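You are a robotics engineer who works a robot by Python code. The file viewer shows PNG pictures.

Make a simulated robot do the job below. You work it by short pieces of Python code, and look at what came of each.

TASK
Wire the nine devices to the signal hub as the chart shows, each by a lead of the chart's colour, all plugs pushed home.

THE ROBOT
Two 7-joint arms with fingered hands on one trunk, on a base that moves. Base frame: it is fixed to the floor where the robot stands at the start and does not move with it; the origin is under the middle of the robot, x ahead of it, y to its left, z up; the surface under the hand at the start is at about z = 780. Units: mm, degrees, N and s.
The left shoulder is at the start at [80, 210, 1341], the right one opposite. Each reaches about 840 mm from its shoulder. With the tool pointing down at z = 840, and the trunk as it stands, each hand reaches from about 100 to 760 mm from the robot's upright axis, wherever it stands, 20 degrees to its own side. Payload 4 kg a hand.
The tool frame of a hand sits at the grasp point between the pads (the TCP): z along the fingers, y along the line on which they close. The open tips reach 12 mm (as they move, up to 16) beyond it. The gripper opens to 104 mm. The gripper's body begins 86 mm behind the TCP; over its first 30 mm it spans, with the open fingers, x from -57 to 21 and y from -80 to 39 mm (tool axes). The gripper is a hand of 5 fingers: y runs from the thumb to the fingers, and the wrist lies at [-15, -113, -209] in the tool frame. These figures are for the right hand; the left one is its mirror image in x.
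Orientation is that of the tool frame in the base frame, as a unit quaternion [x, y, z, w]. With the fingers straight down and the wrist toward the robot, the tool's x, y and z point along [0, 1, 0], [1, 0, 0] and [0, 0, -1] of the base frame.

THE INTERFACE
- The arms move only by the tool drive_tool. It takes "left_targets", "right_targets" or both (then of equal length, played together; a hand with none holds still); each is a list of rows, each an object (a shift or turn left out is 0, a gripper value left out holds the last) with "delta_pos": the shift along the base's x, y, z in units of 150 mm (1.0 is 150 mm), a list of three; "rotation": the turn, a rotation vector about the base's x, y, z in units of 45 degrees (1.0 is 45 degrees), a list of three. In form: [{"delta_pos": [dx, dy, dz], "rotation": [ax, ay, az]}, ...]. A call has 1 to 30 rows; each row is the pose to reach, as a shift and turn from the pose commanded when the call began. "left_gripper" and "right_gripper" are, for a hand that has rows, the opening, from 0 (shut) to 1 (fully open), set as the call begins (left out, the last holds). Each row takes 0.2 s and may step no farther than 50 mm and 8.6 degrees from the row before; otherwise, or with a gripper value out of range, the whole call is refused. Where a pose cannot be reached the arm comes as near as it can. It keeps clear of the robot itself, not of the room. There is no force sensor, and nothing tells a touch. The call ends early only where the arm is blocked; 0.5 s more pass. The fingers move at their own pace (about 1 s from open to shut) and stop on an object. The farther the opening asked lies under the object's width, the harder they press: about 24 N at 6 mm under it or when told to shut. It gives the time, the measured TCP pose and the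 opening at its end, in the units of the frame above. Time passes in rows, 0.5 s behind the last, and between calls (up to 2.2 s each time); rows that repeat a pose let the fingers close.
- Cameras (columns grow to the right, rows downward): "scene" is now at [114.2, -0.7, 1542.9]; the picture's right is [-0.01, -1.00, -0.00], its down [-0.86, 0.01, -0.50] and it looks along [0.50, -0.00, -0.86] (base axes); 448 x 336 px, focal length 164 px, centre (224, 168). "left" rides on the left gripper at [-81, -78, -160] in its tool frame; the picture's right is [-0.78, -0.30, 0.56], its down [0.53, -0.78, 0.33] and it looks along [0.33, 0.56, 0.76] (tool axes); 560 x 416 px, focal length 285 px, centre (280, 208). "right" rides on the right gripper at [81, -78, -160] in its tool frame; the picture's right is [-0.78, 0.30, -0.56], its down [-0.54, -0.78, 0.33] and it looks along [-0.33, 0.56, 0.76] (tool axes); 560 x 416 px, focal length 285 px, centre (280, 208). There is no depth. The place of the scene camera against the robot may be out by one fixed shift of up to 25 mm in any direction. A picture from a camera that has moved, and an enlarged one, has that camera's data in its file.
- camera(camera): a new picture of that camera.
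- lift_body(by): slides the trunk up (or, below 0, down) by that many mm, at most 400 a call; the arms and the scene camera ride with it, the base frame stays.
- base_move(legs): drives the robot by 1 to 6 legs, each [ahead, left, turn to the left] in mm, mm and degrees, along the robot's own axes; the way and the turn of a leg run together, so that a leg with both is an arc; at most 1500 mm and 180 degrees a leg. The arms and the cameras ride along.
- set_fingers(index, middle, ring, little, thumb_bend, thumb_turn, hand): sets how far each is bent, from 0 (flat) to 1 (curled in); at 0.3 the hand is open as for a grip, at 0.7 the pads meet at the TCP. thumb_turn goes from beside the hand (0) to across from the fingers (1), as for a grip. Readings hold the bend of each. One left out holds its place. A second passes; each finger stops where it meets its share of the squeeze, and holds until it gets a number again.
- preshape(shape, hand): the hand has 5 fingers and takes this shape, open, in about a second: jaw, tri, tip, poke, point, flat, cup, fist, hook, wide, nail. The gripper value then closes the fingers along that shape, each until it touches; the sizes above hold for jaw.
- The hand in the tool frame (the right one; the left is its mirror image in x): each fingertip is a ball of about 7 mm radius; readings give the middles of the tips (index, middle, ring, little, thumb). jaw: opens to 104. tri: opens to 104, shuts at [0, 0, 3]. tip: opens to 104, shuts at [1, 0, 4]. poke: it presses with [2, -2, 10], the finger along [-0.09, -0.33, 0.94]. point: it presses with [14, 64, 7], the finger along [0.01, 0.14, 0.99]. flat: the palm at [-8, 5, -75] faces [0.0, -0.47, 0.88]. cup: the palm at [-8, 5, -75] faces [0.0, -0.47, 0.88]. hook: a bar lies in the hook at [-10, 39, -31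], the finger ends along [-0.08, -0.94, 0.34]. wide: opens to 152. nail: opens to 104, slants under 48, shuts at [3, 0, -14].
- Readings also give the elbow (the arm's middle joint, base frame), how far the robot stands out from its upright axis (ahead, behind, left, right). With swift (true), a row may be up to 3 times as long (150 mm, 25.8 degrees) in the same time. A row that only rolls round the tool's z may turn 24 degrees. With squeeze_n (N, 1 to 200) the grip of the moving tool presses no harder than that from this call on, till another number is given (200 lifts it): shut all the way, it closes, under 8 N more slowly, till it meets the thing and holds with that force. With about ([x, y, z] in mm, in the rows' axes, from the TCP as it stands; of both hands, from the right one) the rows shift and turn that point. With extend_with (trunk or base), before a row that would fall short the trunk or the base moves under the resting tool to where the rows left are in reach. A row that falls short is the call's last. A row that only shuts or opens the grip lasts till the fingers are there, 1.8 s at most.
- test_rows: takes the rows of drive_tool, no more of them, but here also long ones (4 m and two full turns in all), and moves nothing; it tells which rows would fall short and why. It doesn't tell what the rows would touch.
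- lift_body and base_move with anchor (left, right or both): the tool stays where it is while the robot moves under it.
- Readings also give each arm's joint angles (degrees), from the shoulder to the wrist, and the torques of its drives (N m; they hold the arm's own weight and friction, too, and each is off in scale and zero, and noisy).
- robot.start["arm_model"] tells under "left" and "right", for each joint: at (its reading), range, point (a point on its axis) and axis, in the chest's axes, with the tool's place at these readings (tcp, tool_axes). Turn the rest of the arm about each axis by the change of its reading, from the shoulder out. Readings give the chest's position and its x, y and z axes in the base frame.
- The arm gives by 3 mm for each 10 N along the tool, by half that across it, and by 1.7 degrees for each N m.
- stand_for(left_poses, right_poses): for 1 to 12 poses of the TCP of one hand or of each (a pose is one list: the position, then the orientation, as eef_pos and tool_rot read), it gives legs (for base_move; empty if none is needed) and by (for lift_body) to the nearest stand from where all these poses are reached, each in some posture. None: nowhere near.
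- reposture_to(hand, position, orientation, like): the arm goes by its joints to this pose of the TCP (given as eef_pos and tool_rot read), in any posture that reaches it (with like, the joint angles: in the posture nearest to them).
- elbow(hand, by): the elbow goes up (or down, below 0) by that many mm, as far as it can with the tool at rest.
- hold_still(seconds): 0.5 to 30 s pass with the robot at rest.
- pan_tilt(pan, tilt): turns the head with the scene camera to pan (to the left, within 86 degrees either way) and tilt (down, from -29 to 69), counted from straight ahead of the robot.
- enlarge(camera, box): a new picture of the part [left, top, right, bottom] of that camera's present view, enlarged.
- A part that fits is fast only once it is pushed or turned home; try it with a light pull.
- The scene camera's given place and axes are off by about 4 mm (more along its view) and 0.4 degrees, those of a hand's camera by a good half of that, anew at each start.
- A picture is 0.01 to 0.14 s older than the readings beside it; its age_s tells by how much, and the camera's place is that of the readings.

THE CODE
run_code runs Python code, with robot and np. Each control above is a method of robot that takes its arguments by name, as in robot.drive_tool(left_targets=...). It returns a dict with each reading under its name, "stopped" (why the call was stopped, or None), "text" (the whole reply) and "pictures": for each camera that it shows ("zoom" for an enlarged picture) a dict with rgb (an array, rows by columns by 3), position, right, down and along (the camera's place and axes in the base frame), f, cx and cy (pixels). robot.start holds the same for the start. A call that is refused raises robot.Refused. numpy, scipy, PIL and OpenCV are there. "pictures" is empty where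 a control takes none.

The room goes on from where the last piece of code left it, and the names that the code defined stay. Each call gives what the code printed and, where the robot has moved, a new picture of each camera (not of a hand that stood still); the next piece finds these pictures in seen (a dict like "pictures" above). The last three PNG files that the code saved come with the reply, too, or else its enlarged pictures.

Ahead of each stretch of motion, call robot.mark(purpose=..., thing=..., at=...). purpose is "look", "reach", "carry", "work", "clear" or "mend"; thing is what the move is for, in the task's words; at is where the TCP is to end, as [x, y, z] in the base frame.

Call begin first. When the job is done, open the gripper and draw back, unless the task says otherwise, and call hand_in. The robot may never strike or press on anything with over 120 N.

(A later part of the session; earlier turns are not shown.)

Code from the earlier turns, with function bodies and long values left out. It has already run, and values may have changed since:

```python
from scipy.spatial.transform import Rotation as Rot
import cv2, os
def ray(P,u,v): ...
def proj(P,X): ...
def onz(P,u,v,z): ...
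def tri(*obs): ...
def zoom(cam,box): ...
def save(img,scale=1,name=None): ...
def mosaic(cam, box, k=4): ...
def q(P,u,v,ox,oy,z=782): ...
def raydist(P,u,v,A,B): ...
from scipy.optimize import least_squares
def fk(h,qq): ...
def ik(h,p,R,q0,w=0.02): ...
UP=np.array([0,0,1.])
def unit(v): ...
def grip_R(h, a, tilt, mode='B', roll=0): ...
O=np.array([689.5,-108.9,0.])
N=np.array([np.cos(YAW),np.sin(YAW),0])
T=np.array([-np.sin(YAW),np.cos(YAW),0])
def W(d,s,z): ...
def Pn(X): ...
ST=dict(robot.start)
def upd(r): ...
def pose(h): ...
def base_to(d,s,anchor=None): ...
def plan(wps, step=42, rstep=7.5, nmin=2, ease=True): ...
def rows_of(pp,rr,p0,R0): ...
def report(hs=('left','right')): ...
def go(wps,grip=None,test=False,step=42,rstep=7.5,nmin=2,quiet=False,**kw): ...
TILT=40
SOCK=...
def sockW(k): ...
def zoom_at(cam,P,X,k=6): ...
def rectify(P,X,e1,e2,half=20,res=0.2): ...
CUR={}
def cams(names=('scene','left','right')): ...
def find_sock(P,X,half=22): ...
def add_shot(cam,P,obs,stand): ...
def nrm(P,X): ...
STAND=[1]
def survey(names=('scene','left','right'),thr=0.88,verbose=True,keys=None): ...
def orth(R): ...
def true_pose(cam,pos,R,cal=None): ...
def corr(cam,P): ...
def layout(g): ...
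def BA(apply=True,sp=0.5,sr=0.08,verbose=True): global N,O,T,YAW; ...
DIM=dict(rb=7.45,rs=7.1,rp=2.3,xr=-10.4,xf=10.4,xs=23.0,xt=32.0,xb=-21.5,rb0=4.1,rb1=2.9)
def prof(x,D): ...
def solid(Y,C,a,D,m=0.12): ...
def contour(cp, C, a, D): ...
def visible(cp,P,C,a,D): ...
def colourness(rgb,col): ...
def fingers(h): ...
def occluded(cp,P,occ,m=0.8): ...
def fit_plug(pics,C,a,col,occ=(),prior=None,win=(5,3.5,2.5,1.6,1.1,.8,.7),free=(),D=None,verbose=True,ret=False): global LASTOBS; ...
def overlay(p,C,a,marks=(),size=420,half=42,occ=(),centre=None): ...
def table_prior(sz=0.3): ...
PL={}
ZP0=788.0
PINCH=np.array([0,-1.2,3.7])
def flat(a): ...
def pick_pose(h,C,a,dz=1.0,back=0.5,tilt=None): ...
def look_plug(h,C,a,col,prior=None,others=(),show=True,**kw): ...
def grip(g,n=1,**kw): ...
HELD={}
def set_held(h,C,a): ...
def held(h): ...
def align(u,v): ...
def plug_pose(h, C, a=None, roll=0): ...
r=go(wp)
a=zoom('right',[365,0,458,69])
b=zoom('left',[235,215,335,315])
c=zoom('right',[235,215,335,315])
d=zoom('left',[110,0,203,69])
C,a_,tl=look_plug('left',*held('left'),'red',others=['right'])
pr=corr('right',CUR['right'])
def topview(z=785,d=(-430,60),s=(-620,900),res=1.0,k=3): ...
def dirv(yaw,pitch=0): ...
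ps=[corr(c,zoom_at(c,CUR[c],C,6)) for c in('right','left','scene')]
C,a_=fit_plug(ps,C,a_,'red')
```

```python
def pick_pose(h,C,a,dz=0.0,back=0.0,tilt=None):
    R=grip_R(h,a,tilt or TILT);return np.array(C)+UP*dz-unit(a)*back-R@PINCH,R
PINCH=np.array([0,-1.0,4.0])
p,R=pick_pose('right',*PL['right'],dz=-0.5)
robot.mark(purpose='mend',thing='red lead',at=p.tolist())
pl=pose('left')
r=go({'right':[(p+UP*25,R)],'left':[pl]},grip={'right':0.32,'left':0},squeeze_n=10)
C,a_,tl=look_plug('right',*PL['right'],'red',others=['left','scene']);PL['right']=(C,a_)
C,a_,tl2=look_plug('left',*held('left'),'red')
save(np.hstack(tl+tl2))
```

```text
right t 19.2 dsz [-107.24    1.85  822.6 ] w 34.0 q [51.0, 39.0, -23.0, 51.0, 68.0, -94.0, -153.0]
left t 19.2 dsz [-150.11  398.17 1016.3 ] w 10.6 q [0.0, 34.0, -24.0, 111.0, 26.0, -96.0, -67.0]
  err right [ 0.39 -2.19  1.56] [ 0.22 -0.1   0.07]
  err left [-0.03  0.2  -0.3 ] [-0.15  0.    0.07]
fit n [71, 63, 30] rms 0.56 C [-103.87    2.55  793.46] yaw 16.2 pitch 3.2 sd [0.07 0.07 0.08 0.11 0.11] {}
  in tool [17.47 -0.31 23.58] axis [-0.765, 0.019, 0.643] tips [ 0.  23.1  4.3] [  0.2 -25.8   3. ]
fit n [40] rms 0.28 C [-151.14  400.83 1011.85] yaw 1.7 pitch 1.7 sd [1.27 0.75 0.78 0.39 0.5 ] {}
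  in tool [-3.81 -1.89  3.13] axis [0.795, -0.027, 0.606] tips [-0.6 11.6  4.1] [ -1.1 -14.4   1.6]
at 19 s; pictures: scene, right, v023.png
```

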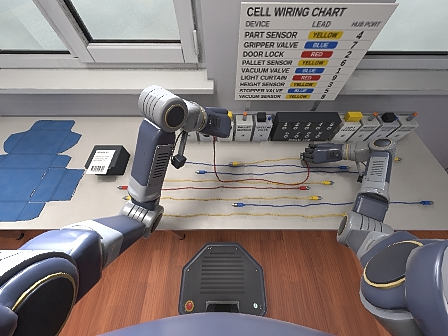

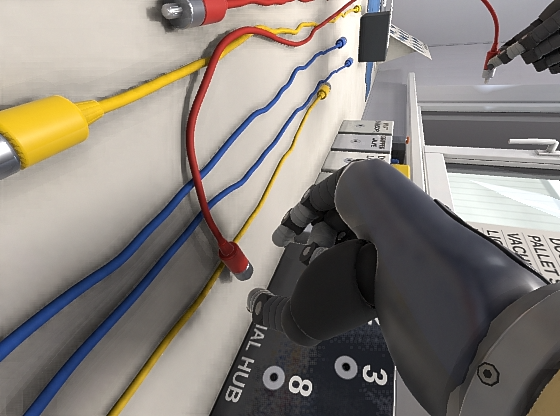

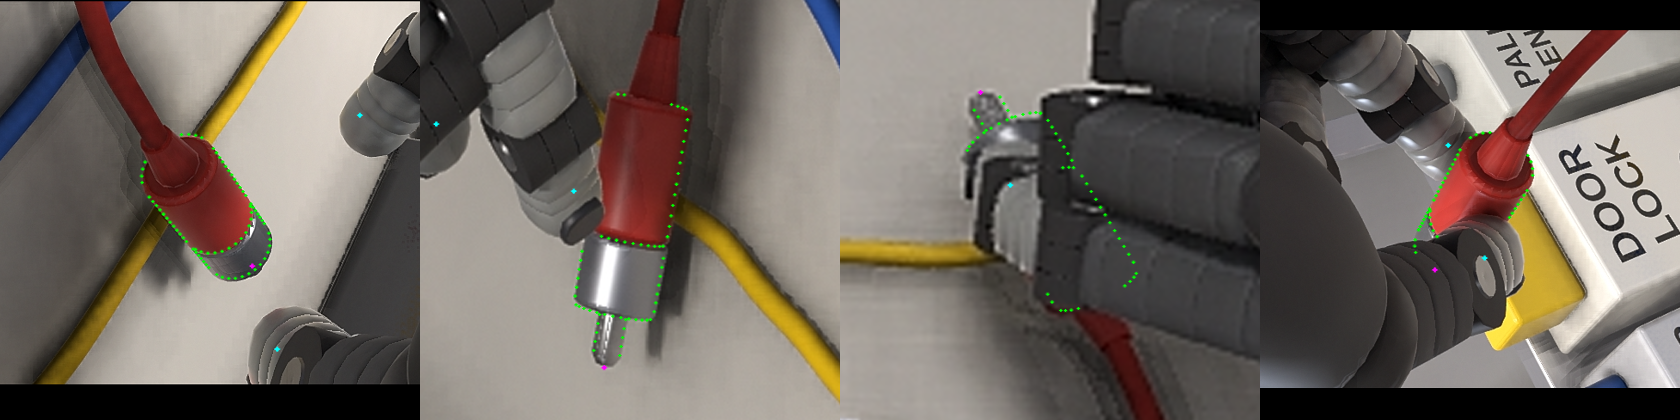

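```python
C0,a0=PL['right']
p,R=pick_pose('right',C0,a0,dz=-1.0)
r=go({'right':[(p,R)]},step=15)
C,a_,tl=look_plug('right',C0,a0,'red',others=['left'])
r=grip({'right':0},squeeze_n=10)
C,a_,tl2=look_plug('right',C,a_,'red',others=['left']);PL['right']=(C,a_);set_held('right',C,a_)
save(np.hstack(tl+tl2))
```

```text
right t 20.7 dsz [-107.32    3.05  795.9 ] w 34.0 q [50.0, 40.0, -23.0, 45.0, 68.0, -92.0, -158.0]
  err right [-0.54  0.31  0.53] [-0.1   0.18 -0.35]
fit n [72, 59] rms 0.37 C [-103.99    2.77  792.97] yaw 15.5 pitch 4.1 sd [0.07 0.08 0.07 0.12 0.11] {}
  in tool [-0.28 -1.17  4.27] axis [-0.778, -0.007, 0.628] tips [ 0.  23.1  4.3] [  0.2 -25.8   3. ]
right t 22.2 dsz [-107.21    2.97  796.  ] w 12.6 q [50.0, 40.0, -23.0, 45.0, 68.0, -92.0, -158.0]
fit n [41, 59] rms 0.37 C [-104.4     3.3   792.83] yaw 16.6 pitch 4.8 sd [0.08 0.09 0.08 0.14 0.12] {}
  in tool [ 0.12 -0.44  4.22] axis [-0.785, 0.014, 0.619] tips [ 1.4 12.4  4. ] [  0.4 -13.6   2.4]
at 22 s; pictures: scene, right, v024.png
```

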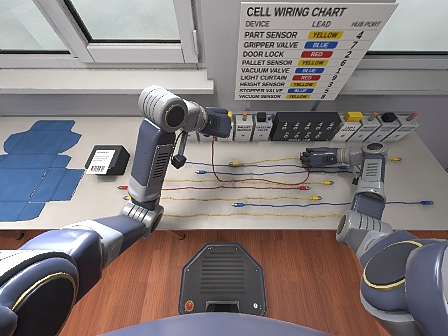

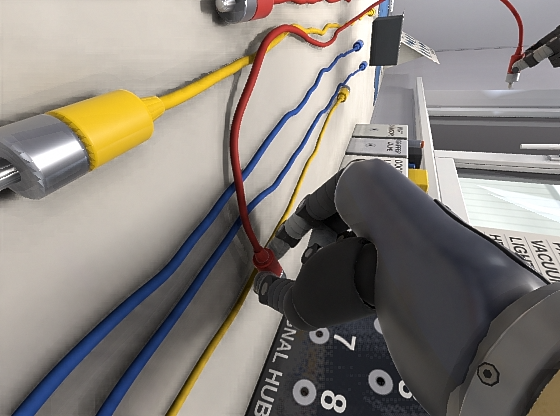

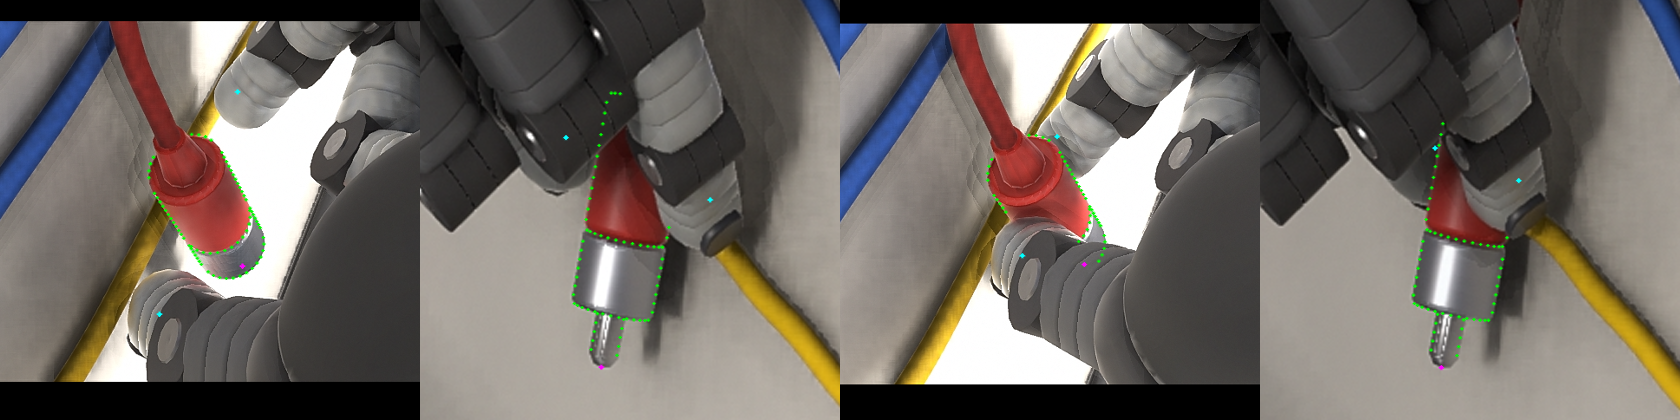

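```python
C,a_,_=look_plug('left',*held('left'),'red',others=['right']);set_held('left',C,a_)
C0,a0=held('right')
wp={'right':[plug_pose('right',C0+UP*30,a0),plug_pose('right',W(-170,190,1090),dirv(0,30))],'left':[plug_pose('left',W(-152,402,1020),dirv(0,3),roll=-10),plug_pose('left',W(-170,420,1090),dirv(0,30))]}
robot.mark(purpose='carry',thing='red lead',at=W(-170,-250,1090).tolist())
t=go(wp,test=True)
if 'every row' in t['text']:
    r=go(wp)
    for h,o in(('right','left'),('left','right')):
        C,a_,tl=look_plug(h,*held(h),'red',others=[o]);save(np.hstack(tl))
```

```text
fit n [41, 64] rms 0.51 C [-148.57  399.92 1010.38] yaw -3.7 pitch 3.3 sd [0.07 0.09 0.07 0.18 0.1 ] {}
  in tool [-2.75 -0.91  5.55] axis [0.819, 0.06, 0.571] tips [-0.6 11.6  4.1] [ -1.1 -14.4   1.6]
11 rows: every row is in reach
left fingertips at the last pose, as now bent (base frame): [[579.0, 321.0, 1093.0], [529.0, 340.0, 1127.0], [530.0, 343.0, 1145.0], [531.0, 345.0, 1157.0], [581.0, 346.0, 1094.0]]
right fingertips at the last pose, as now bent (base frame): [[549.0, 117.0, 1088.0], [500.0, 111.0, 1117.0], [497.0, 107.0, 1136.0], [496.0, 106.0, 1148.0], [546.0, 94.0, 1089.0]]
right t 25.8 dsz [-174.89  190.92 1090.7 ] w 9.9 q [44.0, 16.0, -22.0, 130.0, 60.0, -84.0, -104.0]
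left t 25.8 dsz [-175.85  418.79 1096.  ] w 10.2 q [6.0, 19.0, -24.0, 132.0, 21.0, -77.0, -77.0]
  err right [-1.02  0.44 -0.98] [-0.04 -0.21  0.29]
  err left [-2.04 -0.23  1.12] [ 0.23 -0.16  0.1 ]
fit n [28, 42] rms 0.57 C [-167.94  189.06 1087.72] yaw -1.0 pitch 32.5 sd [0.09 0.11 0.08 0.19 0.1 ] {}
  in tool [ 0.21 -1.83  7.57] axis [-0.81, -0.006, 0.587] tips [ 1.4 12.4  4. ] [  0.3 -12.1   2.2]
fit n [32, 43] rms 0.54 C [-172.11  420.4  1089.68] yaw 4.5 pitch 31.8 sd [0.11 0.09 0.08 0.16 0.1 ] {}
  in tool [-4.07 -1.55  6.13] axis [0.838, -0.008, 0.546] tips [-0.6 11.6  4.1] [  0.7 -13.9   1.6]
at 28 s; pictures: scene, right, left, v025.png, v026.png
```

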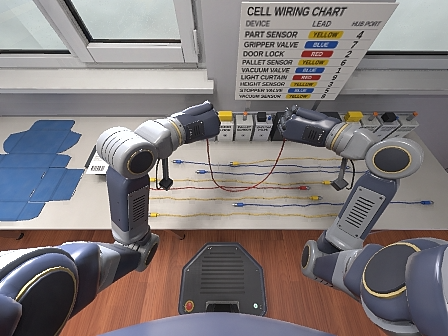

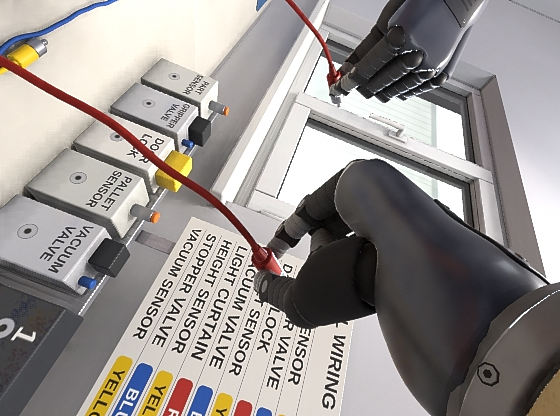

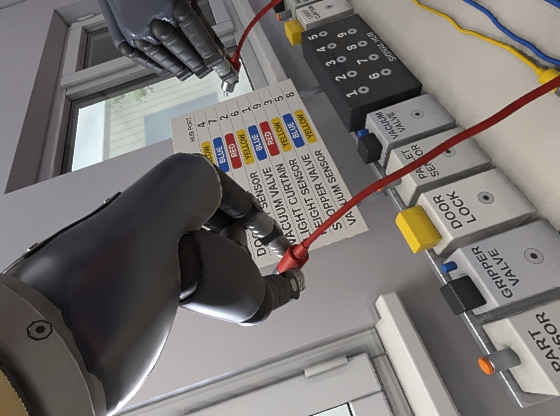

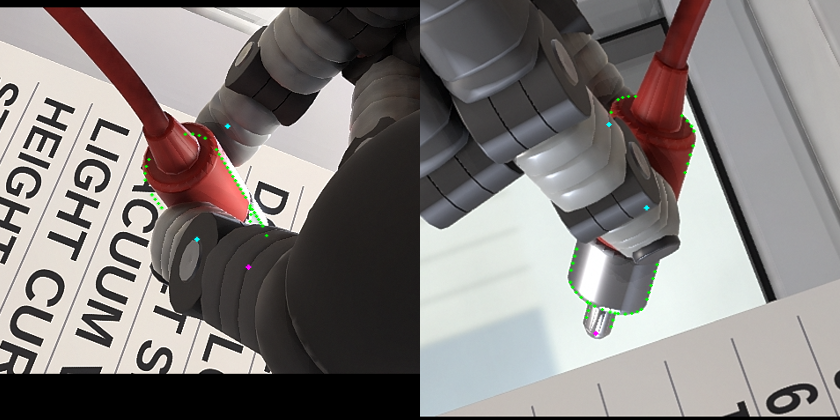

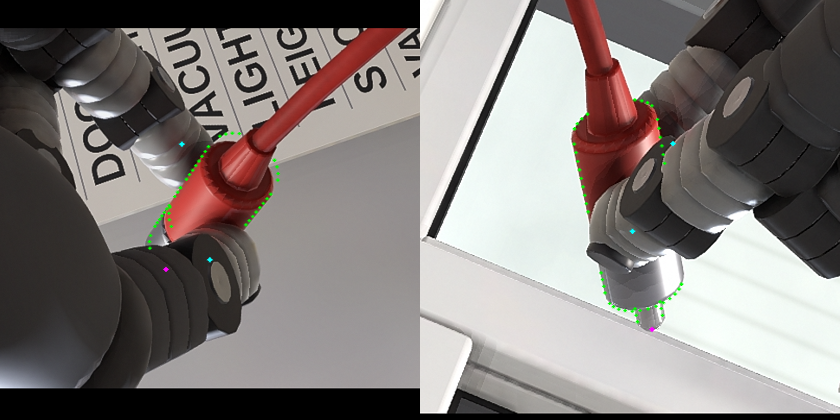

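```python
COL='red'
def seat(h,show=False):
    # own camera only; the plug is taken to lie midway between the pads
    p,R=pose(h);cams([h]);C,a=held(h);z=corr(h,zoom_at(h,CUR[h],C+a*6,4));occ=fingers(h)
    C,a=fit_plug([z],C,a,COL,occ=occ,prior=lambda C,a:[((C-p)@R[:,1]+1.0)/0.3],verbose=False)
    c=R.T@(C-p)-PINCH;at=R.T@a;sx=-1 if h=='right' else 1
    fw=np.array([sx*.766,0,.643]);dn=np.array([-sx*.643,0,.766])
    print(h,'seat fwd %.1f down %.1f y %.1f pitch %.1f yaw %.1f'%(c@fw,c@dn,c[1],-np.degrees(np.arcsin(at@dn)),np.degrees(np.arcsin(at[1]))),'w',ST[h+'_width'],ST[h+'_fingertips'][0],ST[h+'_fingertips'][4])
    set_held(h,C,a)
    return overlay(z,C,a,occ=occ,half=28)
t1=[seat('right'),seat('left')]
r=base_to(-655,-67);STAND[0]+=1
t2=[seat('right'),seat('left')]
save(np.hstack(t1+t2))
report()
```

```text
right seat fwd 0.8 down 3.5 y 0.1 pitch 4.5 yaw -4.6 w 9.9 [1.4, 12.4, 4.0] [0.3, -12.1, 2.2]
left seat fwd 2.1 down 4.4 y -0.2 pitch 8.3 yaw -1.0 w 10.2 [-0.6, 11.6, 4.1] [0.7, -13.9, 1.6]
base [-655.4  -67.6] -8.0
right seat fwd -1.5 down 1.3 y -0.0 pitch 1.8 yaw 1.9 w 9.9 [1.4, 12.4, 4.0] [0.3, -12.1, 2.2]
left seat fwd -5.4 down -1.6 y 0.2 pitch 6.5 yaw -0.2 w 9.9 [-0.6, 11.6, 4.1] [0.0, -13.7, 2.6]
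left t 30.4 dsz [-187.92  -16.5  1094.9 ] w 9.9 q [6.0, 19.0, -24.0, 132.0, 21.0, -77.0, -77.0]
right t 30.4 dsz [-184.91 -245.18 1090.5 ] w 9.9 q [44.0, 16.0, -22.0, 130.0, 60.0, -84.0, -104.0]
at 31 s; pictures: scene, right, left, v027.png
```

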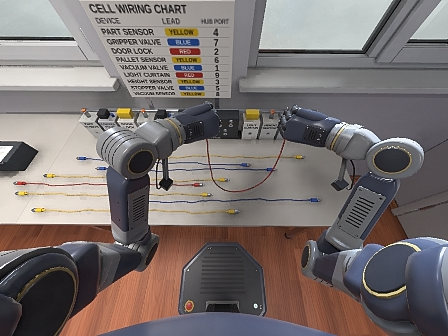

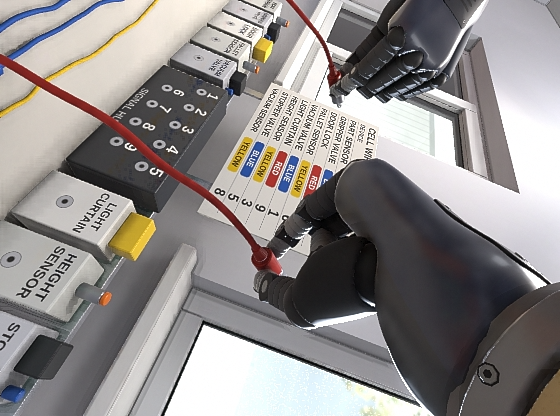

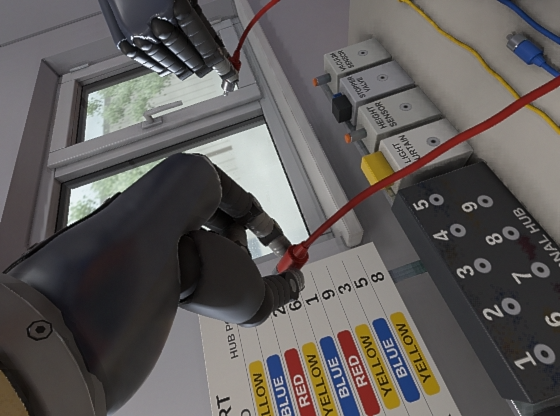

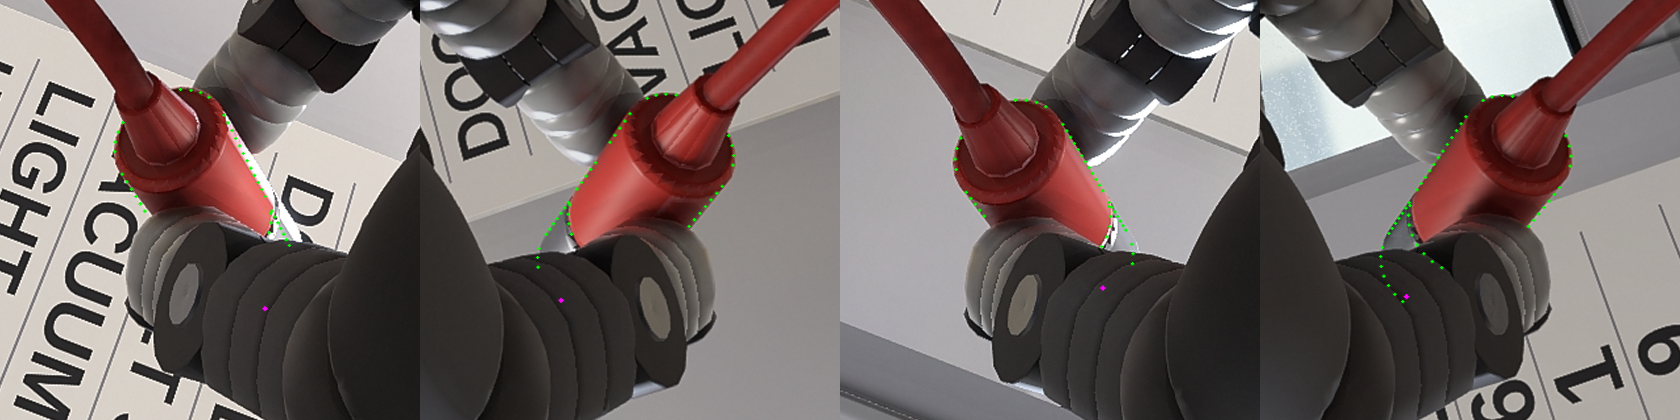

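```python
def stereo(h,o,**kw):
    C,a,tl=look_plug(h,*held(h),COL,others=[o],**kw);set_held(h,C,a);return tl
HELD['left']=(np.array([-3.3,-1.0,4.5]),unit([0.835,0,0.55]));HELD['right']=(np.array([1,-0.8,5.5]),unit([-0.80,0,0.59]))
survey(('left','right'),verbose=False)
def pre(k,gap=12): return sockW(k)-N*(DIM['xt']+gap)
wp={'right':[plug_pose('right',W(-110,-205,900),dirv(0,10)),plug_pose('right',pre('lc',14))],'left':[plug_pose('left',W(-115,5,905),dirv(0,10)),plug_pose('left',W(-55,10,828))]}
robot.mark(purpose='carry',thing='red lead',at=wp['right'][-1][0].tolist())
r=go(wp)
survey(('left','right','scene'));x=BA()
save(topview())
```

```text
right t 33.5 dsz [ -50.29 -192.76  832.2 ] w 9.9 q [24.0, 29.0, -30.0, 72.0, 53.0, -64.0, -104.0]
left t 33.5 dsz [-56.01   8.11 835.3 ] w 9.2 q [9.0, 29.0, -20.0, 72.0, 45.0, -65.0, -97.0]
  err right [-1.83 -1.06  0.53] [ 0.25 -0.08  0.03]
  err left [-1.29 -0.89  1.73] [-0.02 -0.19  0.14]
left  2:[0.6 0.8] 6:[0.4 1. ] 8:[0.8 1. ] lc:[1.4 1.2]
right  3:[-1.4 -1. ] 7:[-1.4 -1.2] 8:[-1.4 -1. ] door:[-2.8 -1.6]
scene  4:[ 0.  -0.4] 5:[ 0.  -0.6] 9:[ 0.  -0.6] door:[ 0.4 -0.6] gv:[ 0.4 -0.6] part:[ 0.6 -0.6]
rms 0.3387037115653412 max 2.023027725664487
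panel [-0.66  0.74  0.37  2.36  2.31  6.32 -1.47  0.   -1.45] 
   sd [0.33 0.31 0.05 0.54 0.54 0.54 0.09 0.05 0.12]
left [ 0.39  0.11  0.48  0.1   0.04 -0.06] [0.51 0.47 0.51 0.07 0.05 0.04]
right [ 1.06 -1.38 -0.83  0.25  0.13 -0.09] [0.49 0.41 0.46 0.05 0.04 0.04]
scene [ 3.32 -4.04  9.98  0.09  0.01 -0.42] [0.69 1.8  0.84 0.13 0.05 0.05]
  left 1 5 [-0.36  0.28  1.01  0.07 -0.02 -0.07]
  right 1 6 [ 0.75 -0.07 -0.12 -0.03 -0.06  0.  ]
  scene 1 14 [ 0.04  0.01 -0.1   0.   -0.01  0.01]
  right 1 5 [ 0.12  0.08 -0.01  0.04 -0.01 -0.01]
  scene 1 10 [ 0.04  0.01 -0.04 -0.   -0.    0.01]
  left 1 18 [ 0.23  0.16 -0.03  0.03 -0.03 -0.02]
  right 1 13 [-0.38 -0.35  0.12  0.01  0.01 -0.06]
  left 2 12 [ 0.13  0.02 -0.11  0.    0.02  0.02]
  right 2 15 [ 0.09 -0.14 -0.07 -0.05  0.01  0.04]
  left 2 4 [-0.29 -0.19 -0.17  0.02  0.02 -0.03]
  right 2 4 [ 0.    0.37  0.41  0.08 -0.05  0.02]
  scene 2 6 [ 0.16  0.04  0.05 -0.   -0.01 -0.  ]
at 34 s; pictures: scene, right, left, v028.png
```

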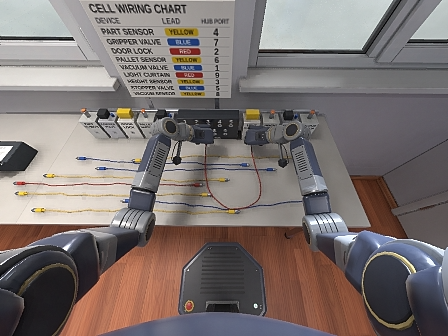

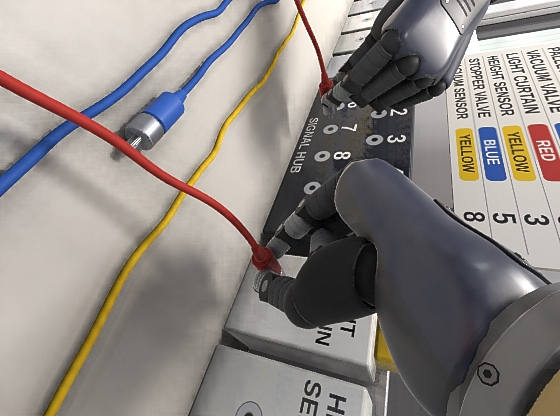

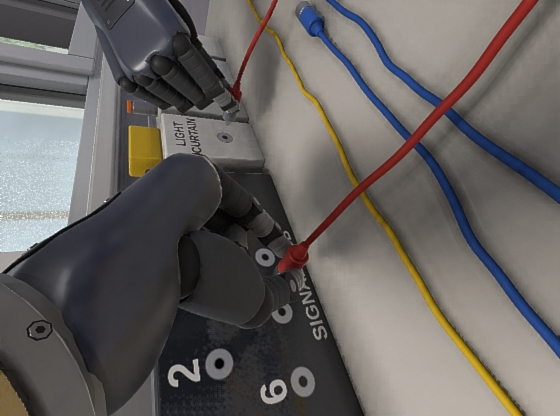

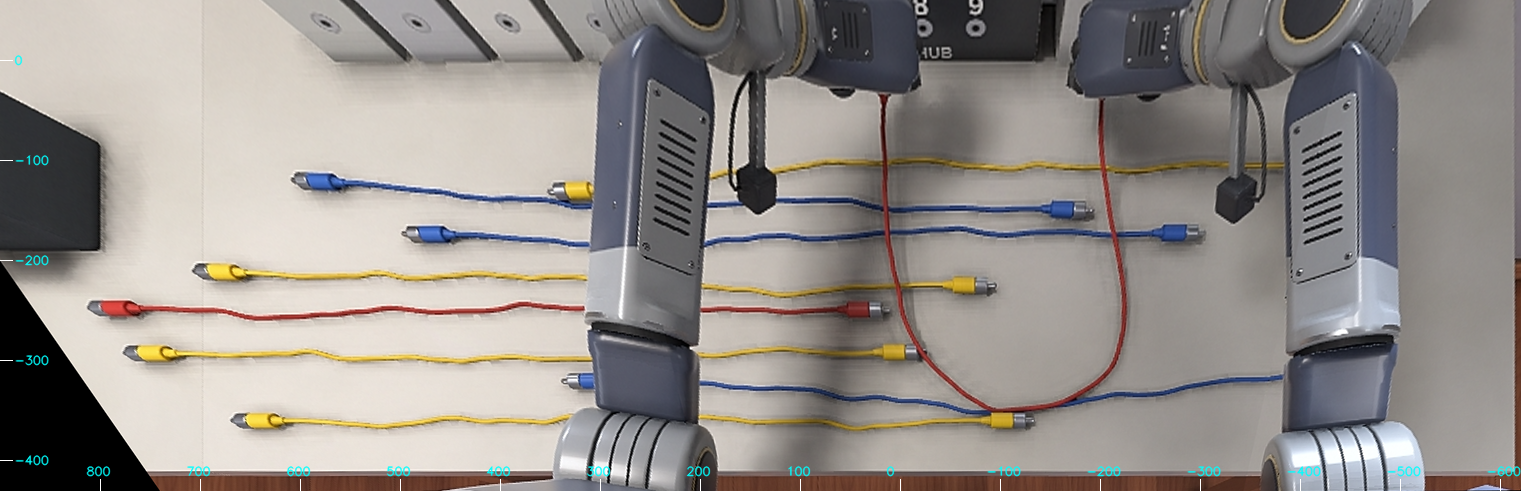

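```python
REG={}
def apply_reg(P,e):
    if P is None: return None
    Q=dict(P);Rr=Rot.from_rotvec(np.radians(e[3:])).as_matrix()
    Q.update(position=P['position']+e[:3],right=Rr@P['right'],down=Rr@P['down'],along=Rr@P['along']);return Q
USED=set()
def register(c,thr=0.86,store=True,verbose=True):
    cams([c]);P=corr(c,CUR[c]);obs={}
    for k in SOCK:
        if k in USED: continue
        X=sockW(k);D=np.linalg.norm(X-P['position'])
        if unit(X-P['position'])@N<0.25 or D>(1100 if c=='scene' else 620): continue
        z=corr(c,zoom_at(c,CUR[c],X,6 if D>330 else 4))
        if z is None: continue
        Y,sc=find_sock(z,X,14)
        if sc>thr: obs[k]=nrm(z,Y)
    Rc=np.c_[P['right'],P['down'],P['along']]
    def f(e):
        R=Rot.from_rotvec(np.radians(e[3:])).as_matrix()@Rc;res=[]
        for k,uv in obs.items():
            Xc=R.T@(sockW(k)-P['position']-e[:3]);res+=list((Xc[:2]/Xc[2]-uv)*np.linalg.norm(Xc)/0.15)
        return np.r_[res,e[:3]/0.6,e[3:]/0.1]
    s=least_squares(f,np.zeros(6),loss='soft_l1',f_scale=2);REG[c]=s.x
    if store and len(obs)>1: add_shot(c,CUR[c],obs,STAND[0])
    if verbose: print(' reg',c,list(obs),s.x,'rms %.2f'%np.sqrt(np.mean(s.fun**2)))
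def measure(h,k=None,others=None,show=True,reg=True,init=None,win=(3.5,2.5,1.6,1.1,.8,.7)):
    others=others or [('left' if h=='right' else 'right')]
    cs=[h]+list(others)
    if reg:
        for c in cs: register(c)
    C,a=init or held(h);occ=fingers(h)
    ps=[apply_reg(corr(c,zoom_at(c,CUR[c],C+a*12,4 if c==h else (5 if np.linalg.norm(C-CUR[c]['position'])<380 else 6))),REG[c]) for c in cs];ps=[p for p in ps if p is not None]
    C,a=fit_plug(ps,C,a,COL,occ=occ,win=win);set_held(h,C,a)
    tip=C+a*DIM['xt'];print('  in tool',HELD[h][0],np.round(HELD[h][1],3).tolist(),'w',ST[h+'_width'])
    if k is not None: print('  TIP - socket (d,s,z)',Pn(tip)-Pn(sockW(k)),' body',Pn(C)-Pn(sockW(k)))
    global LASTP;LASTP=ps
    tl=[overlay(p,C,a,marks=[sockW(k)] if k is not None else [],occ=occ,size=520,half=34,centre=C+a*12) for p in ps]
    if show: save(np.hstack(tl))
    return C,a
C,a_=measure('right','lc',win=(5,3.5,2.5,1.6,1.1,.8,.7))
C,a_=measure('left',None,reg=False,win=(5,3.5,2.5,1.6,1.1,.8,.7))
```

```text
reg right [3, 7, 8, 'pal'] [-0.09  0.35  0.19  0.12 -0.05  0.02] rms 0.44
 reg left [2, 6, 8, 'lc'] [-0.29 -0.07 -0.19  0.04  0.04 -0.03] rms 0.33
fit n [38, 39] rms 0.42 C [ -49.63 -192.65  827.31] yaw 0.5 pitch 0.4 sd [0.1  0.08 0.06 0.15 0.09] {}
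  in tool [ 2.12 -0.13  4.51] [-0.808, 0.009, 0.589] w 9.9
  TIP - socket (d,s,z) [-17.63   0.2    1.2 ]  body [-49.63  -0.1    0.99]
fit n [38, 39] rms 0.40 C [-55.96  10.28 829.89] yaw -1.2 pitch -1.7 sd [0.11 0.07 0.06 0.16 0.09] {}
  in tool [-2.7  -1.95  4.71] [0.816, 0.024, 0.578] w 9.2
at 34 s; pictures: v029.png, v030.png
```

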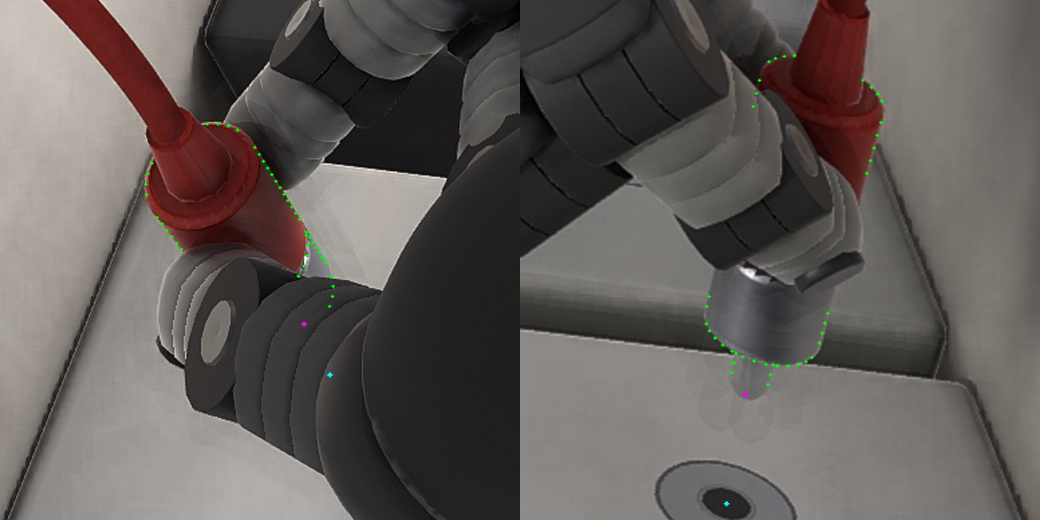

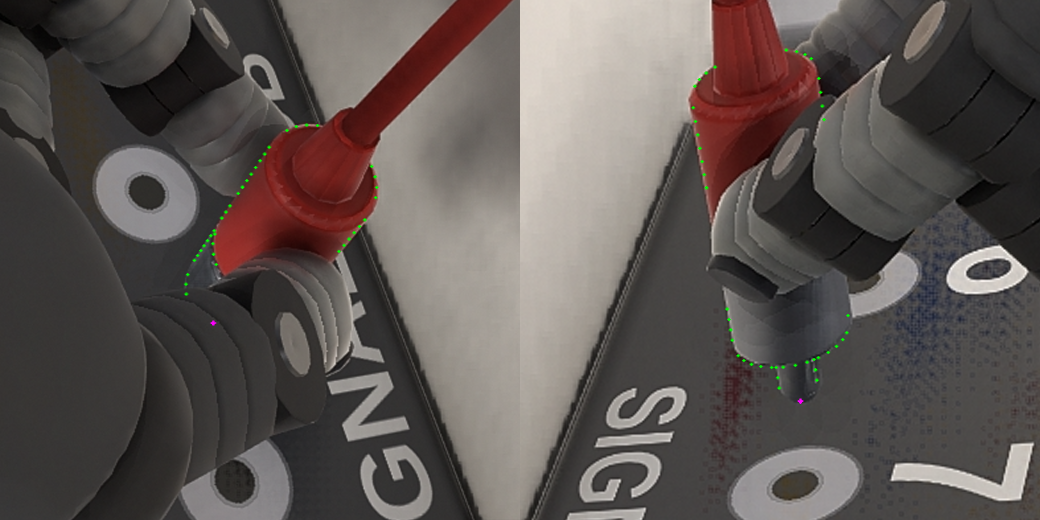

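```python
def nudge(h,dp,rv=np.zeros(3),step=6,quiet=False,g=None,**kw):
    n=max(1,int(np.ceil(np.linalg.norm(dp)/step)),int(np.ceil(np.degrees(np.linalg.norm(rv))/6)));p0,R0=pose(h)
    rows=[{'delta_pos':(np.array(dp)*(i+1)/n/150).tolist(),'rotation':(np.degrees(rv)*(i+1)/n/45).tolist()} for i in range(n)]
    if g is not None: kw[h+'_gripper']=g
    r=upd(robot.drive_tool(**{h+'_targets':rows},**kw));p,R=pose(h)
    if not quiet: print(h,'t',ST['t'],'asked',Pn(O+dp),'moved',Pn(O+p-p0),'turn',np.degrees(Rot.from_matrix(R@R0.T).as_rotvec()-rv),'w',ST[h+'_width'],'tq',ST[h+'_joint torques'])
    return r
def aim(h,k,gap,step=8,rot=True):
    C,a=held(h);p,R=pose(h);Q=align(a,N) if rot else np.eye(3);tip=C+a*DIM['xt']
    pn=sockW(k)-N*gap+Q@(p-tip)
    return nudge(h,pn-p,Rot.from_matrix(Q).as_rotvec(),step)
robot.mark(purpose='work',thing='red lead plug into light curtain',at=(sockW('lc')-N*24+UP*4).tolist())
r=aim('right','lc',2.0)
C,a_=measure('right','lc')
```

```text
right t 34.6 asked [15.66  0.11 -0.99] moved [15.8  -0.87 -1.4 ] turn [0.12 0.09 0.11] w 9.9 tq [0.89, 15.53, 2.64, 6.68, 0.63, 0.44, 0.07]
 reg right [2, 3, 7, 8, 9] [-0.   -0.13 -0.14 -0.01  0.01 -0.01] rms 0.26
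 reg left [2, 6, 8, 'lc', 'vs'] [-0.22 -0.05 -0.24  0.03  0.04 -0.02] rms 0.39
fit n [38, 34] rms 0.51 C [ -32.6  -193.08  825.06] yaw 0.3 pitch -0.3 sd [0.12 0.08 0.06 0.16 0.1 ] {}
  in tool [1.59 0.31 5.94] [-0.807, 0.013, 0.591] w 9.9
  TIP - socket (d,s,z) [-0.6  -0.36 -1.41]  body [-32.6   -0.53  -1.26]
at 35 s; pictures: scene, right, v031.png
```

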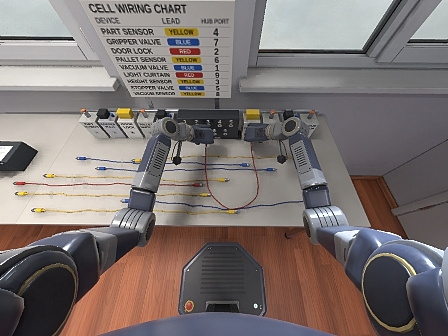

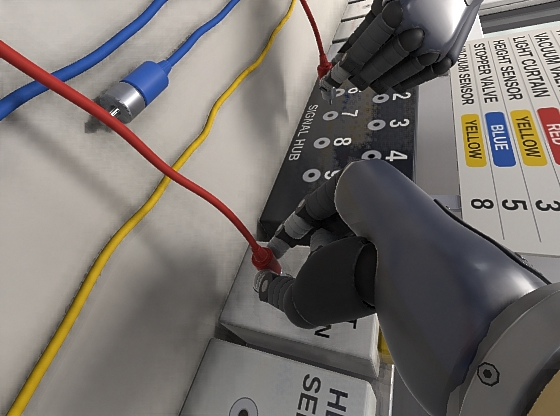

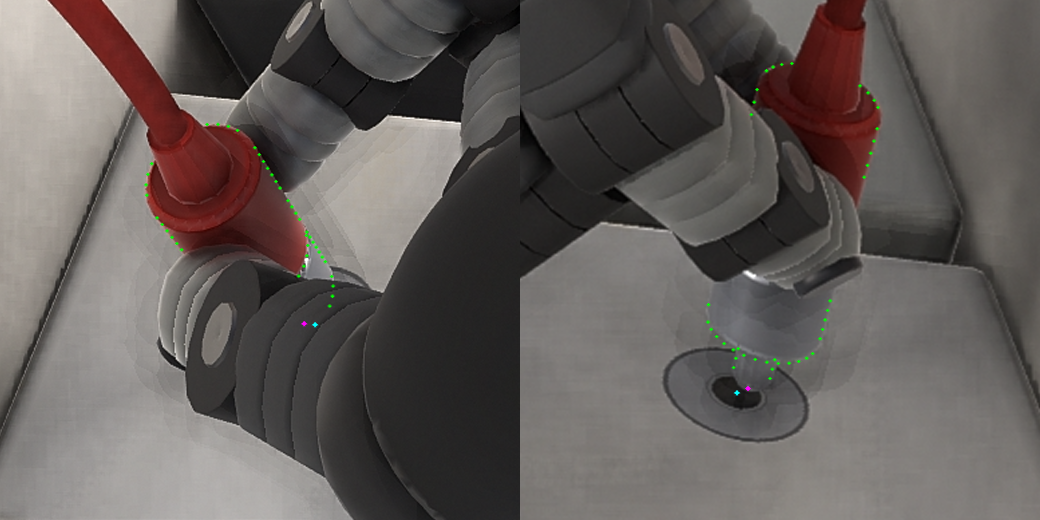

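```python
def seq(h,pts,rvs=None,g=None,**kw):
    p0,R0=pose(h)
    rows=[{'delta_pos':(np.array(p)/150).tolist(),'rotation':([0,0,0] if rvs is None else (np.degrees(rvs[i])/45).tolist())} for i,p in enumerate(pts)]
    if g is not None: kw[h+'_gripper']=g
    r=upd(robot.drive_tool(**{h+'_targets':rows},**kw));p,R=pose(h)
    print(h,'t',ST['t'],'asked',Pn(O+pts[-1]),'moved',Pn(O+p-p0),'w',ST[h+'_width'],'tq',ST[h+'_joint torques'],ST[h+'_fingertips'][0],ST[h+'_fingertips'][4])
    return r
def push(h,k,extra=3.0,step=3.0,**kw):
    C,a=held(h);tip=C+a*DIM['xt'];e=sockW(k)-tip;lat=e-N*(e@N);depth=e@N+(DIM['xt']-DIM['xs'])+extra
    n=int(np.ceil(depth/step));pts=([lat] if np.linalg.norm(lat)>0.7 else [])+[lat+N*depth*(i+1)/n for i in range(n)]
    return seq(h,pts,**kw)
r=push('right','lc')
C,a_=measure('right','lc')
```

```text
right t 36.1 asked [13.1   0.36  1.41] moved [9.47 2.93 0.7 ] w 12.8 tq [1.13, 21.79, 4.56, 6.45, 0.41, 1.97, -0.45] [2.3, 11.8, 2.6] [3.1, -12.0, 1.8]
 reg right [2, 3, 4, 7, 8, 9] [-0.47  1.24 -0.47 -0.04  0.02  0.11] rms 0.69
 reg left [2, 6, 8, 'sv', 'vs'] [ 1.16 -0.31  0.22 -0.06 -0.07  0.1 ] rms 0.63
fit n [39, 35] rms 0.43 C [ -26.77 -190.69  825.57] yaw -3.6 pitch 1.1 sd [0.12 0.08 0.06 0.17 0.12] {}
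  in tool [ 4.62 -0.26  3.99] [-0.823, -0.058, 0.565] w 12.8
  TIP - socket (d,s,z) [ 5.16 -0.16 -0.12]  body [-26.77   1.86  -0.75]
at 36 s; pictures: scene, right, v032.png
```

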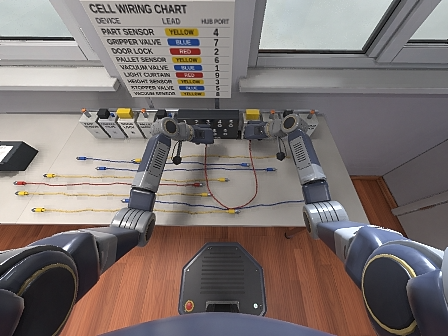

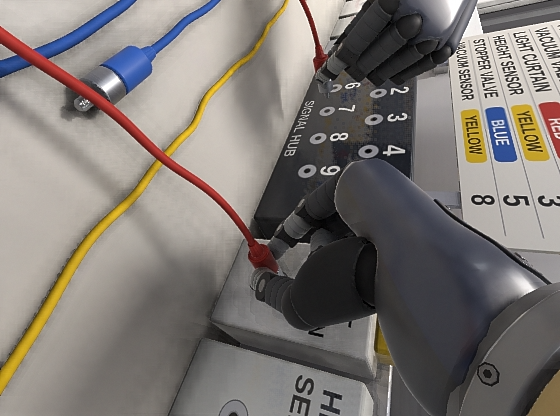

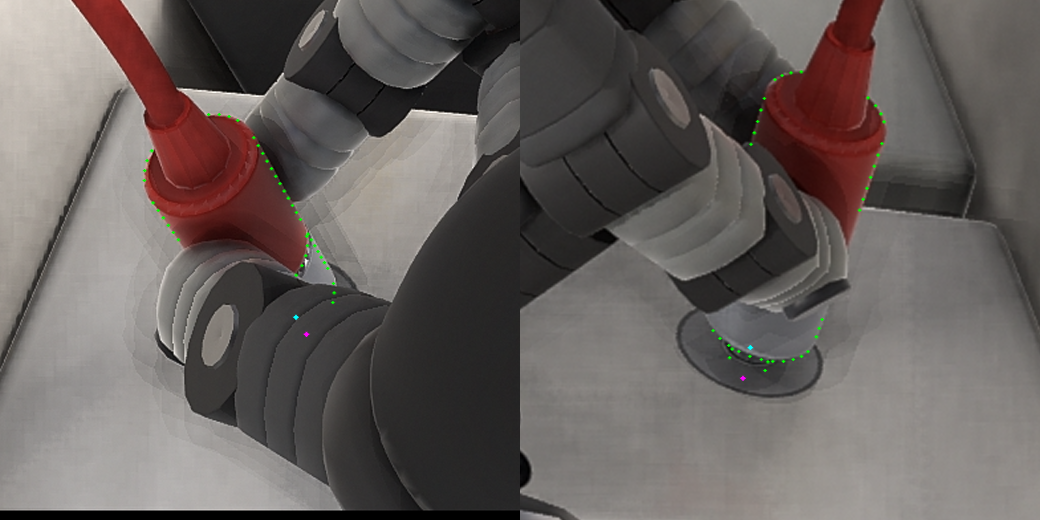

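```python
lat=-T*2.3+UP*0.7
r=seq('right',[lat,lat+N*2,lat-T*0.5+N*4,lat-T*0.8+N*5.5],g=0,squeeze_n=20)
C,a_=measure('right','lc')
```

```text
right t 37.1 asked [ 5.5 -3.1  0.7] moved [ 3.87 -2.86  0.5 ] w 10.8 tq [3.1, 22.35, 5.53, 7.59, -0.08, 2.31, -0.42] [1.3, 11.0, 2.8] [1.6, -11.6, 2.6]
 reg right [2, 3, 4, 7, 8, 9] [-0.76  0.35 -0.13  0.    0.02  0.05] rms 0.44
 reg left [2, 6, 8, 'sv', 'vs'] [ 1.11 -0.34  0.24 -0.05 -0.07  0.11] rms 0.63
fit n [35, 43] rms 0.44 C [ -22.29 -192.92  826.34] yaw 1.7 pitch -0.5 sd [0.12 0.08 0.06 0.16 0.1 ] {}
  in tool [3.96 0.38 4.13] [-0.808, 0.03, 0.589] w 10.8
  TIP - socket (d,s,z) [ 9.7   0.6  -0.26]  body [-22.29  -0.36   0.02]
at 37 s; pictures: scene, right, v033.png
```

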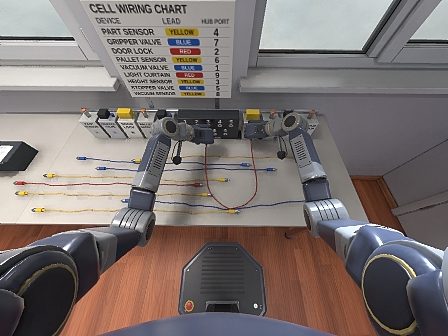

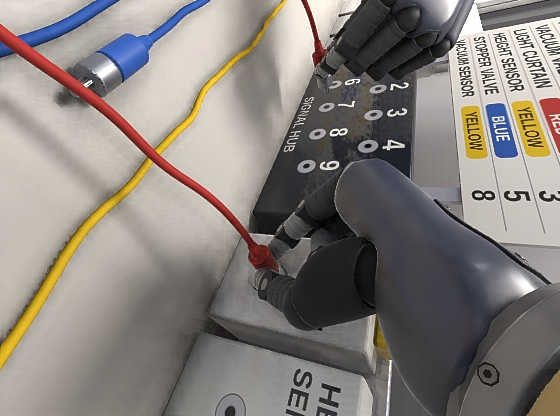

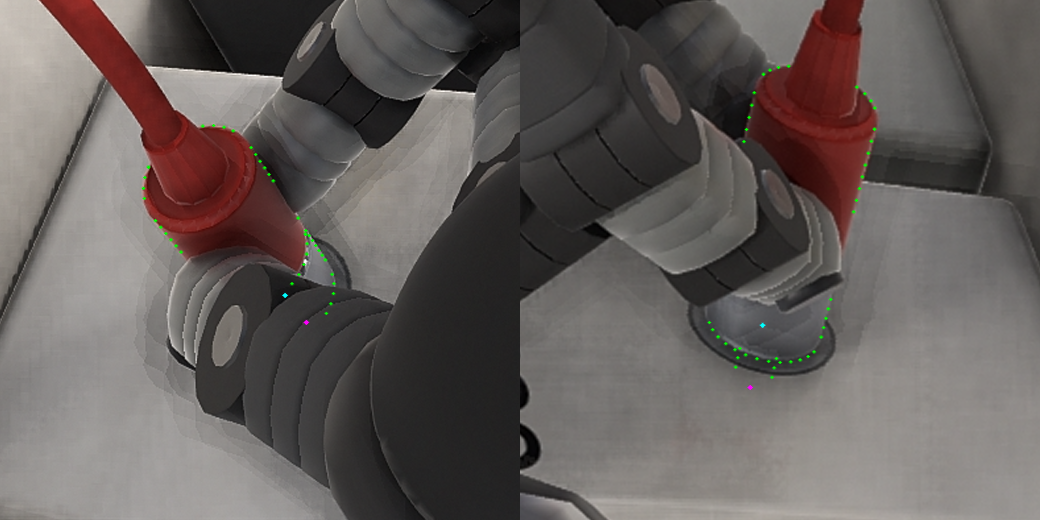

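```python
USED.add('lc')
Cin=(sockW('lc')-N*DIM['xs'],N)
r=seq('right',[-N*4+T*0.5,-N*7+T*1,-N*9+T*1],g=0,squeeze_n=5)
C,a_=measure('right','lc',init=Cin)
```

```text
right t 38.1 asked [-9.  1.  0.] moved [-1.33 -1.92  0.1 ] w 11.7 tq [1.41, 15.95, 3.42, 6.3, 0.41, 0.12, 0.14] [0.6, 12.4, 5.1] [-1.1, -11.2, 1.8]
 reg right [2, 3, 4, 7, 8, 9] [-0.08 -0.25  0.04  0.05 -0.01  0.02] rms 0.33
 reg left [2, 6, 8, 'sv', 'vs'] [ 1.03  0.06 -0.16 -0.03 -0.01  0.12] rms 0.60
fit n [39, 38] rms 0.45 C [ -22.53 -193.87  826.44] yaw 3.9 pitch -0.4 sd [0.12 0.08 0.06 0.16 0.1 ] {}
  in tool [3.13 1.35 4.73] [-0.801, 0.077, 0.594] w 11.7
  TIP - socket (d,s,z) [ 9.4   0.86 -0.13]  body [-22.53  -1.32   0.12]
at 38 s; pictures: scene, right, v034.png
```

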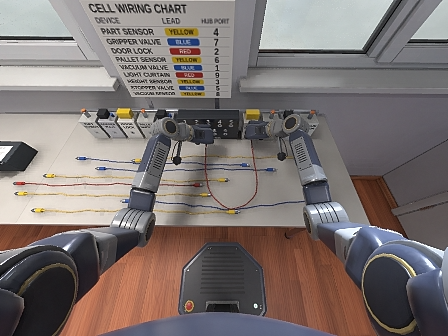

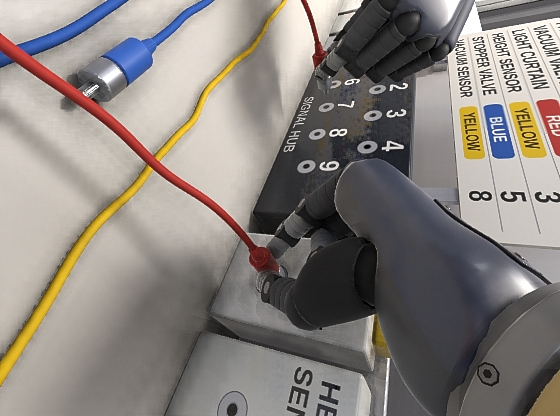

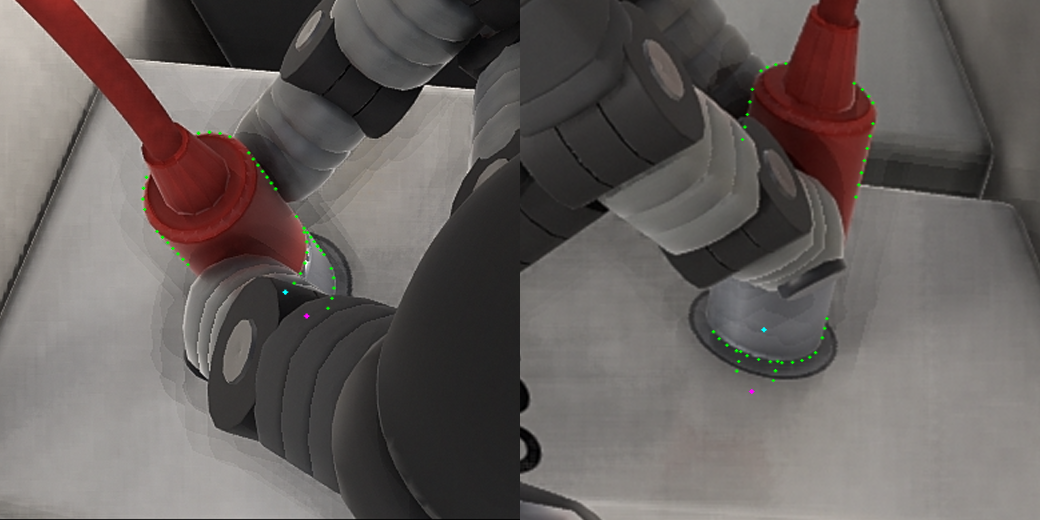

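```python
r=seq('right',[-N*3+T*1.5])
C,a_=measure('right','lc',init=Cin)
```

```text
right t 38.8 asked [-3.   1.5  0. ] moved [-3.34  0.71  0.9 ] w 9.2 tq [1.48, 14.32, 2.28, 6.42, 0.55, -0.15, 0.15] [0.6, 12.4, 5.1] [-2.8, -11.4, 2.3]
 reg right [2, 3, 4, 7, 8, 9] [-0.71  0.63  0.58  0.09 -0.03  0.1 ] rms 0.65
 reg left [2, 6, 8, 'sv', 'vs'] [ 1.25  0.12 -0.33 -0.05 -0.01  0.09] rms 0.66
fit n [37, 40] rms 0.45 C [ -22.36 -193.87  825.94] yaw 3.5 pitch 0.6 sd [0.11 0.07 0.07 0.15 0.11] {}
  in tool [1.13 0.68 7.93] [-0.811, 0.071, 0.581] w 9.2
  TIP - socket (d,s,z) [ 9.58  0.64 -0.05]  body [-22.36  -1.31  -0.38]
at 39 s; pictures: scene, v035.png
```

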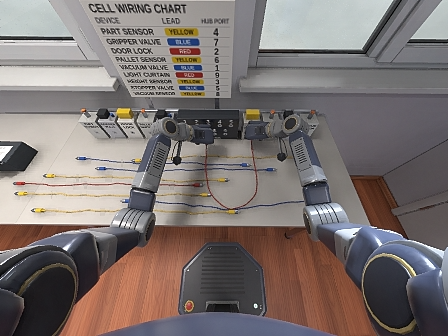

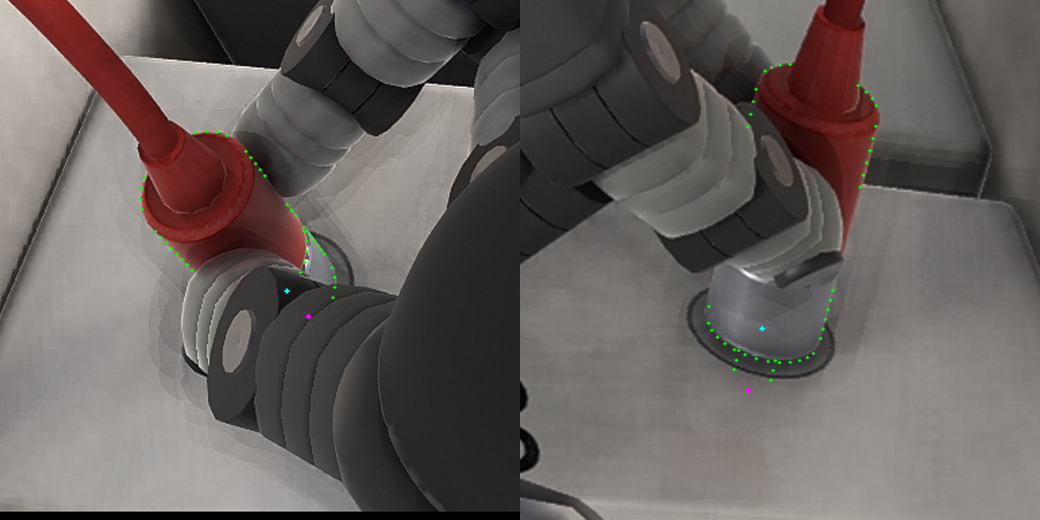

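```python
def stay(h): return pose(h)
def off(h,dv): p,R=pose(h);return p+dv,R
C,a_=measure('left',None,reg=False,show=False)
pr=pose('right')
wp={'right':[off('right',UP*1),off('right',UP*28-N*18),(W(-55,-280,862),grip_R('right',N,TILT))],
    'left':[stay('left'),plug_pose('left',W(-50,-20,825)),plug_pose('left',pre(9,5))]}
robot.mark(purpose='carry',thing='red lead plug to hub port 9',at=wp['left'][-1][0].tolist())
r=go(wp,grip={'right':0.32},step=30,squeeze_n=10)
C,a_=measure('left',9)
```

```text
fit n [38, 43] rms 0.37 C [-56.13   9.81 829.2 ] yaw 0.9 pitch -1.1 sd [0.1  0.07 0.06 0.16 0.09] {}
  in tool [-3.88 -1.91  5.1 ] [0.821, -0.015, 0.57] w 11.1
right t 40.4 dsz [ -57.63 -279.34  860.3 ] w 30.4 q [35.0, 30.0, -28.0, 76.0, 57.0, -73.0, -114.0]
left t 40.4 dsz [-36.33 -77.16 824.5 ] w 10.4 q [-2.0, 35.0, -22.0, 62.0, 42.0, -55.0, -91.0]
  err right [-2.63  0.66 -1.7 ] [-0.27  0.02 -0.13]
  err left [ 0.42 -0.26 -3.22] [0.17 0.1  0.13]
 reg left [4, 8, 'hs'] [ 0.44  0.28  0.22 -0.05 -0.02  0.03] rms 0.39
 reg right [5, 9, 'sv'] [-0.02  0.07 -0.16  0.07 -0.01 -0.05] rms 0.35
fit n [34, 35] rms 0.38 C [-36.26 -76.22 819.36] yaw 1.5 pitch -0.6 sd [0.12 0.08 0.06 0.18 0.11] {}
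  in tool [-2.87 -0.93  4.26] [0.816, -0.038, 0.577] w 10.4
  TIP - socket (d,s,z) [-4.27 -0.39 -2.3 ]  body [-36.26  -1.22  -1.95]
at 40 s; pictures: scene, right, left, v036.png
```

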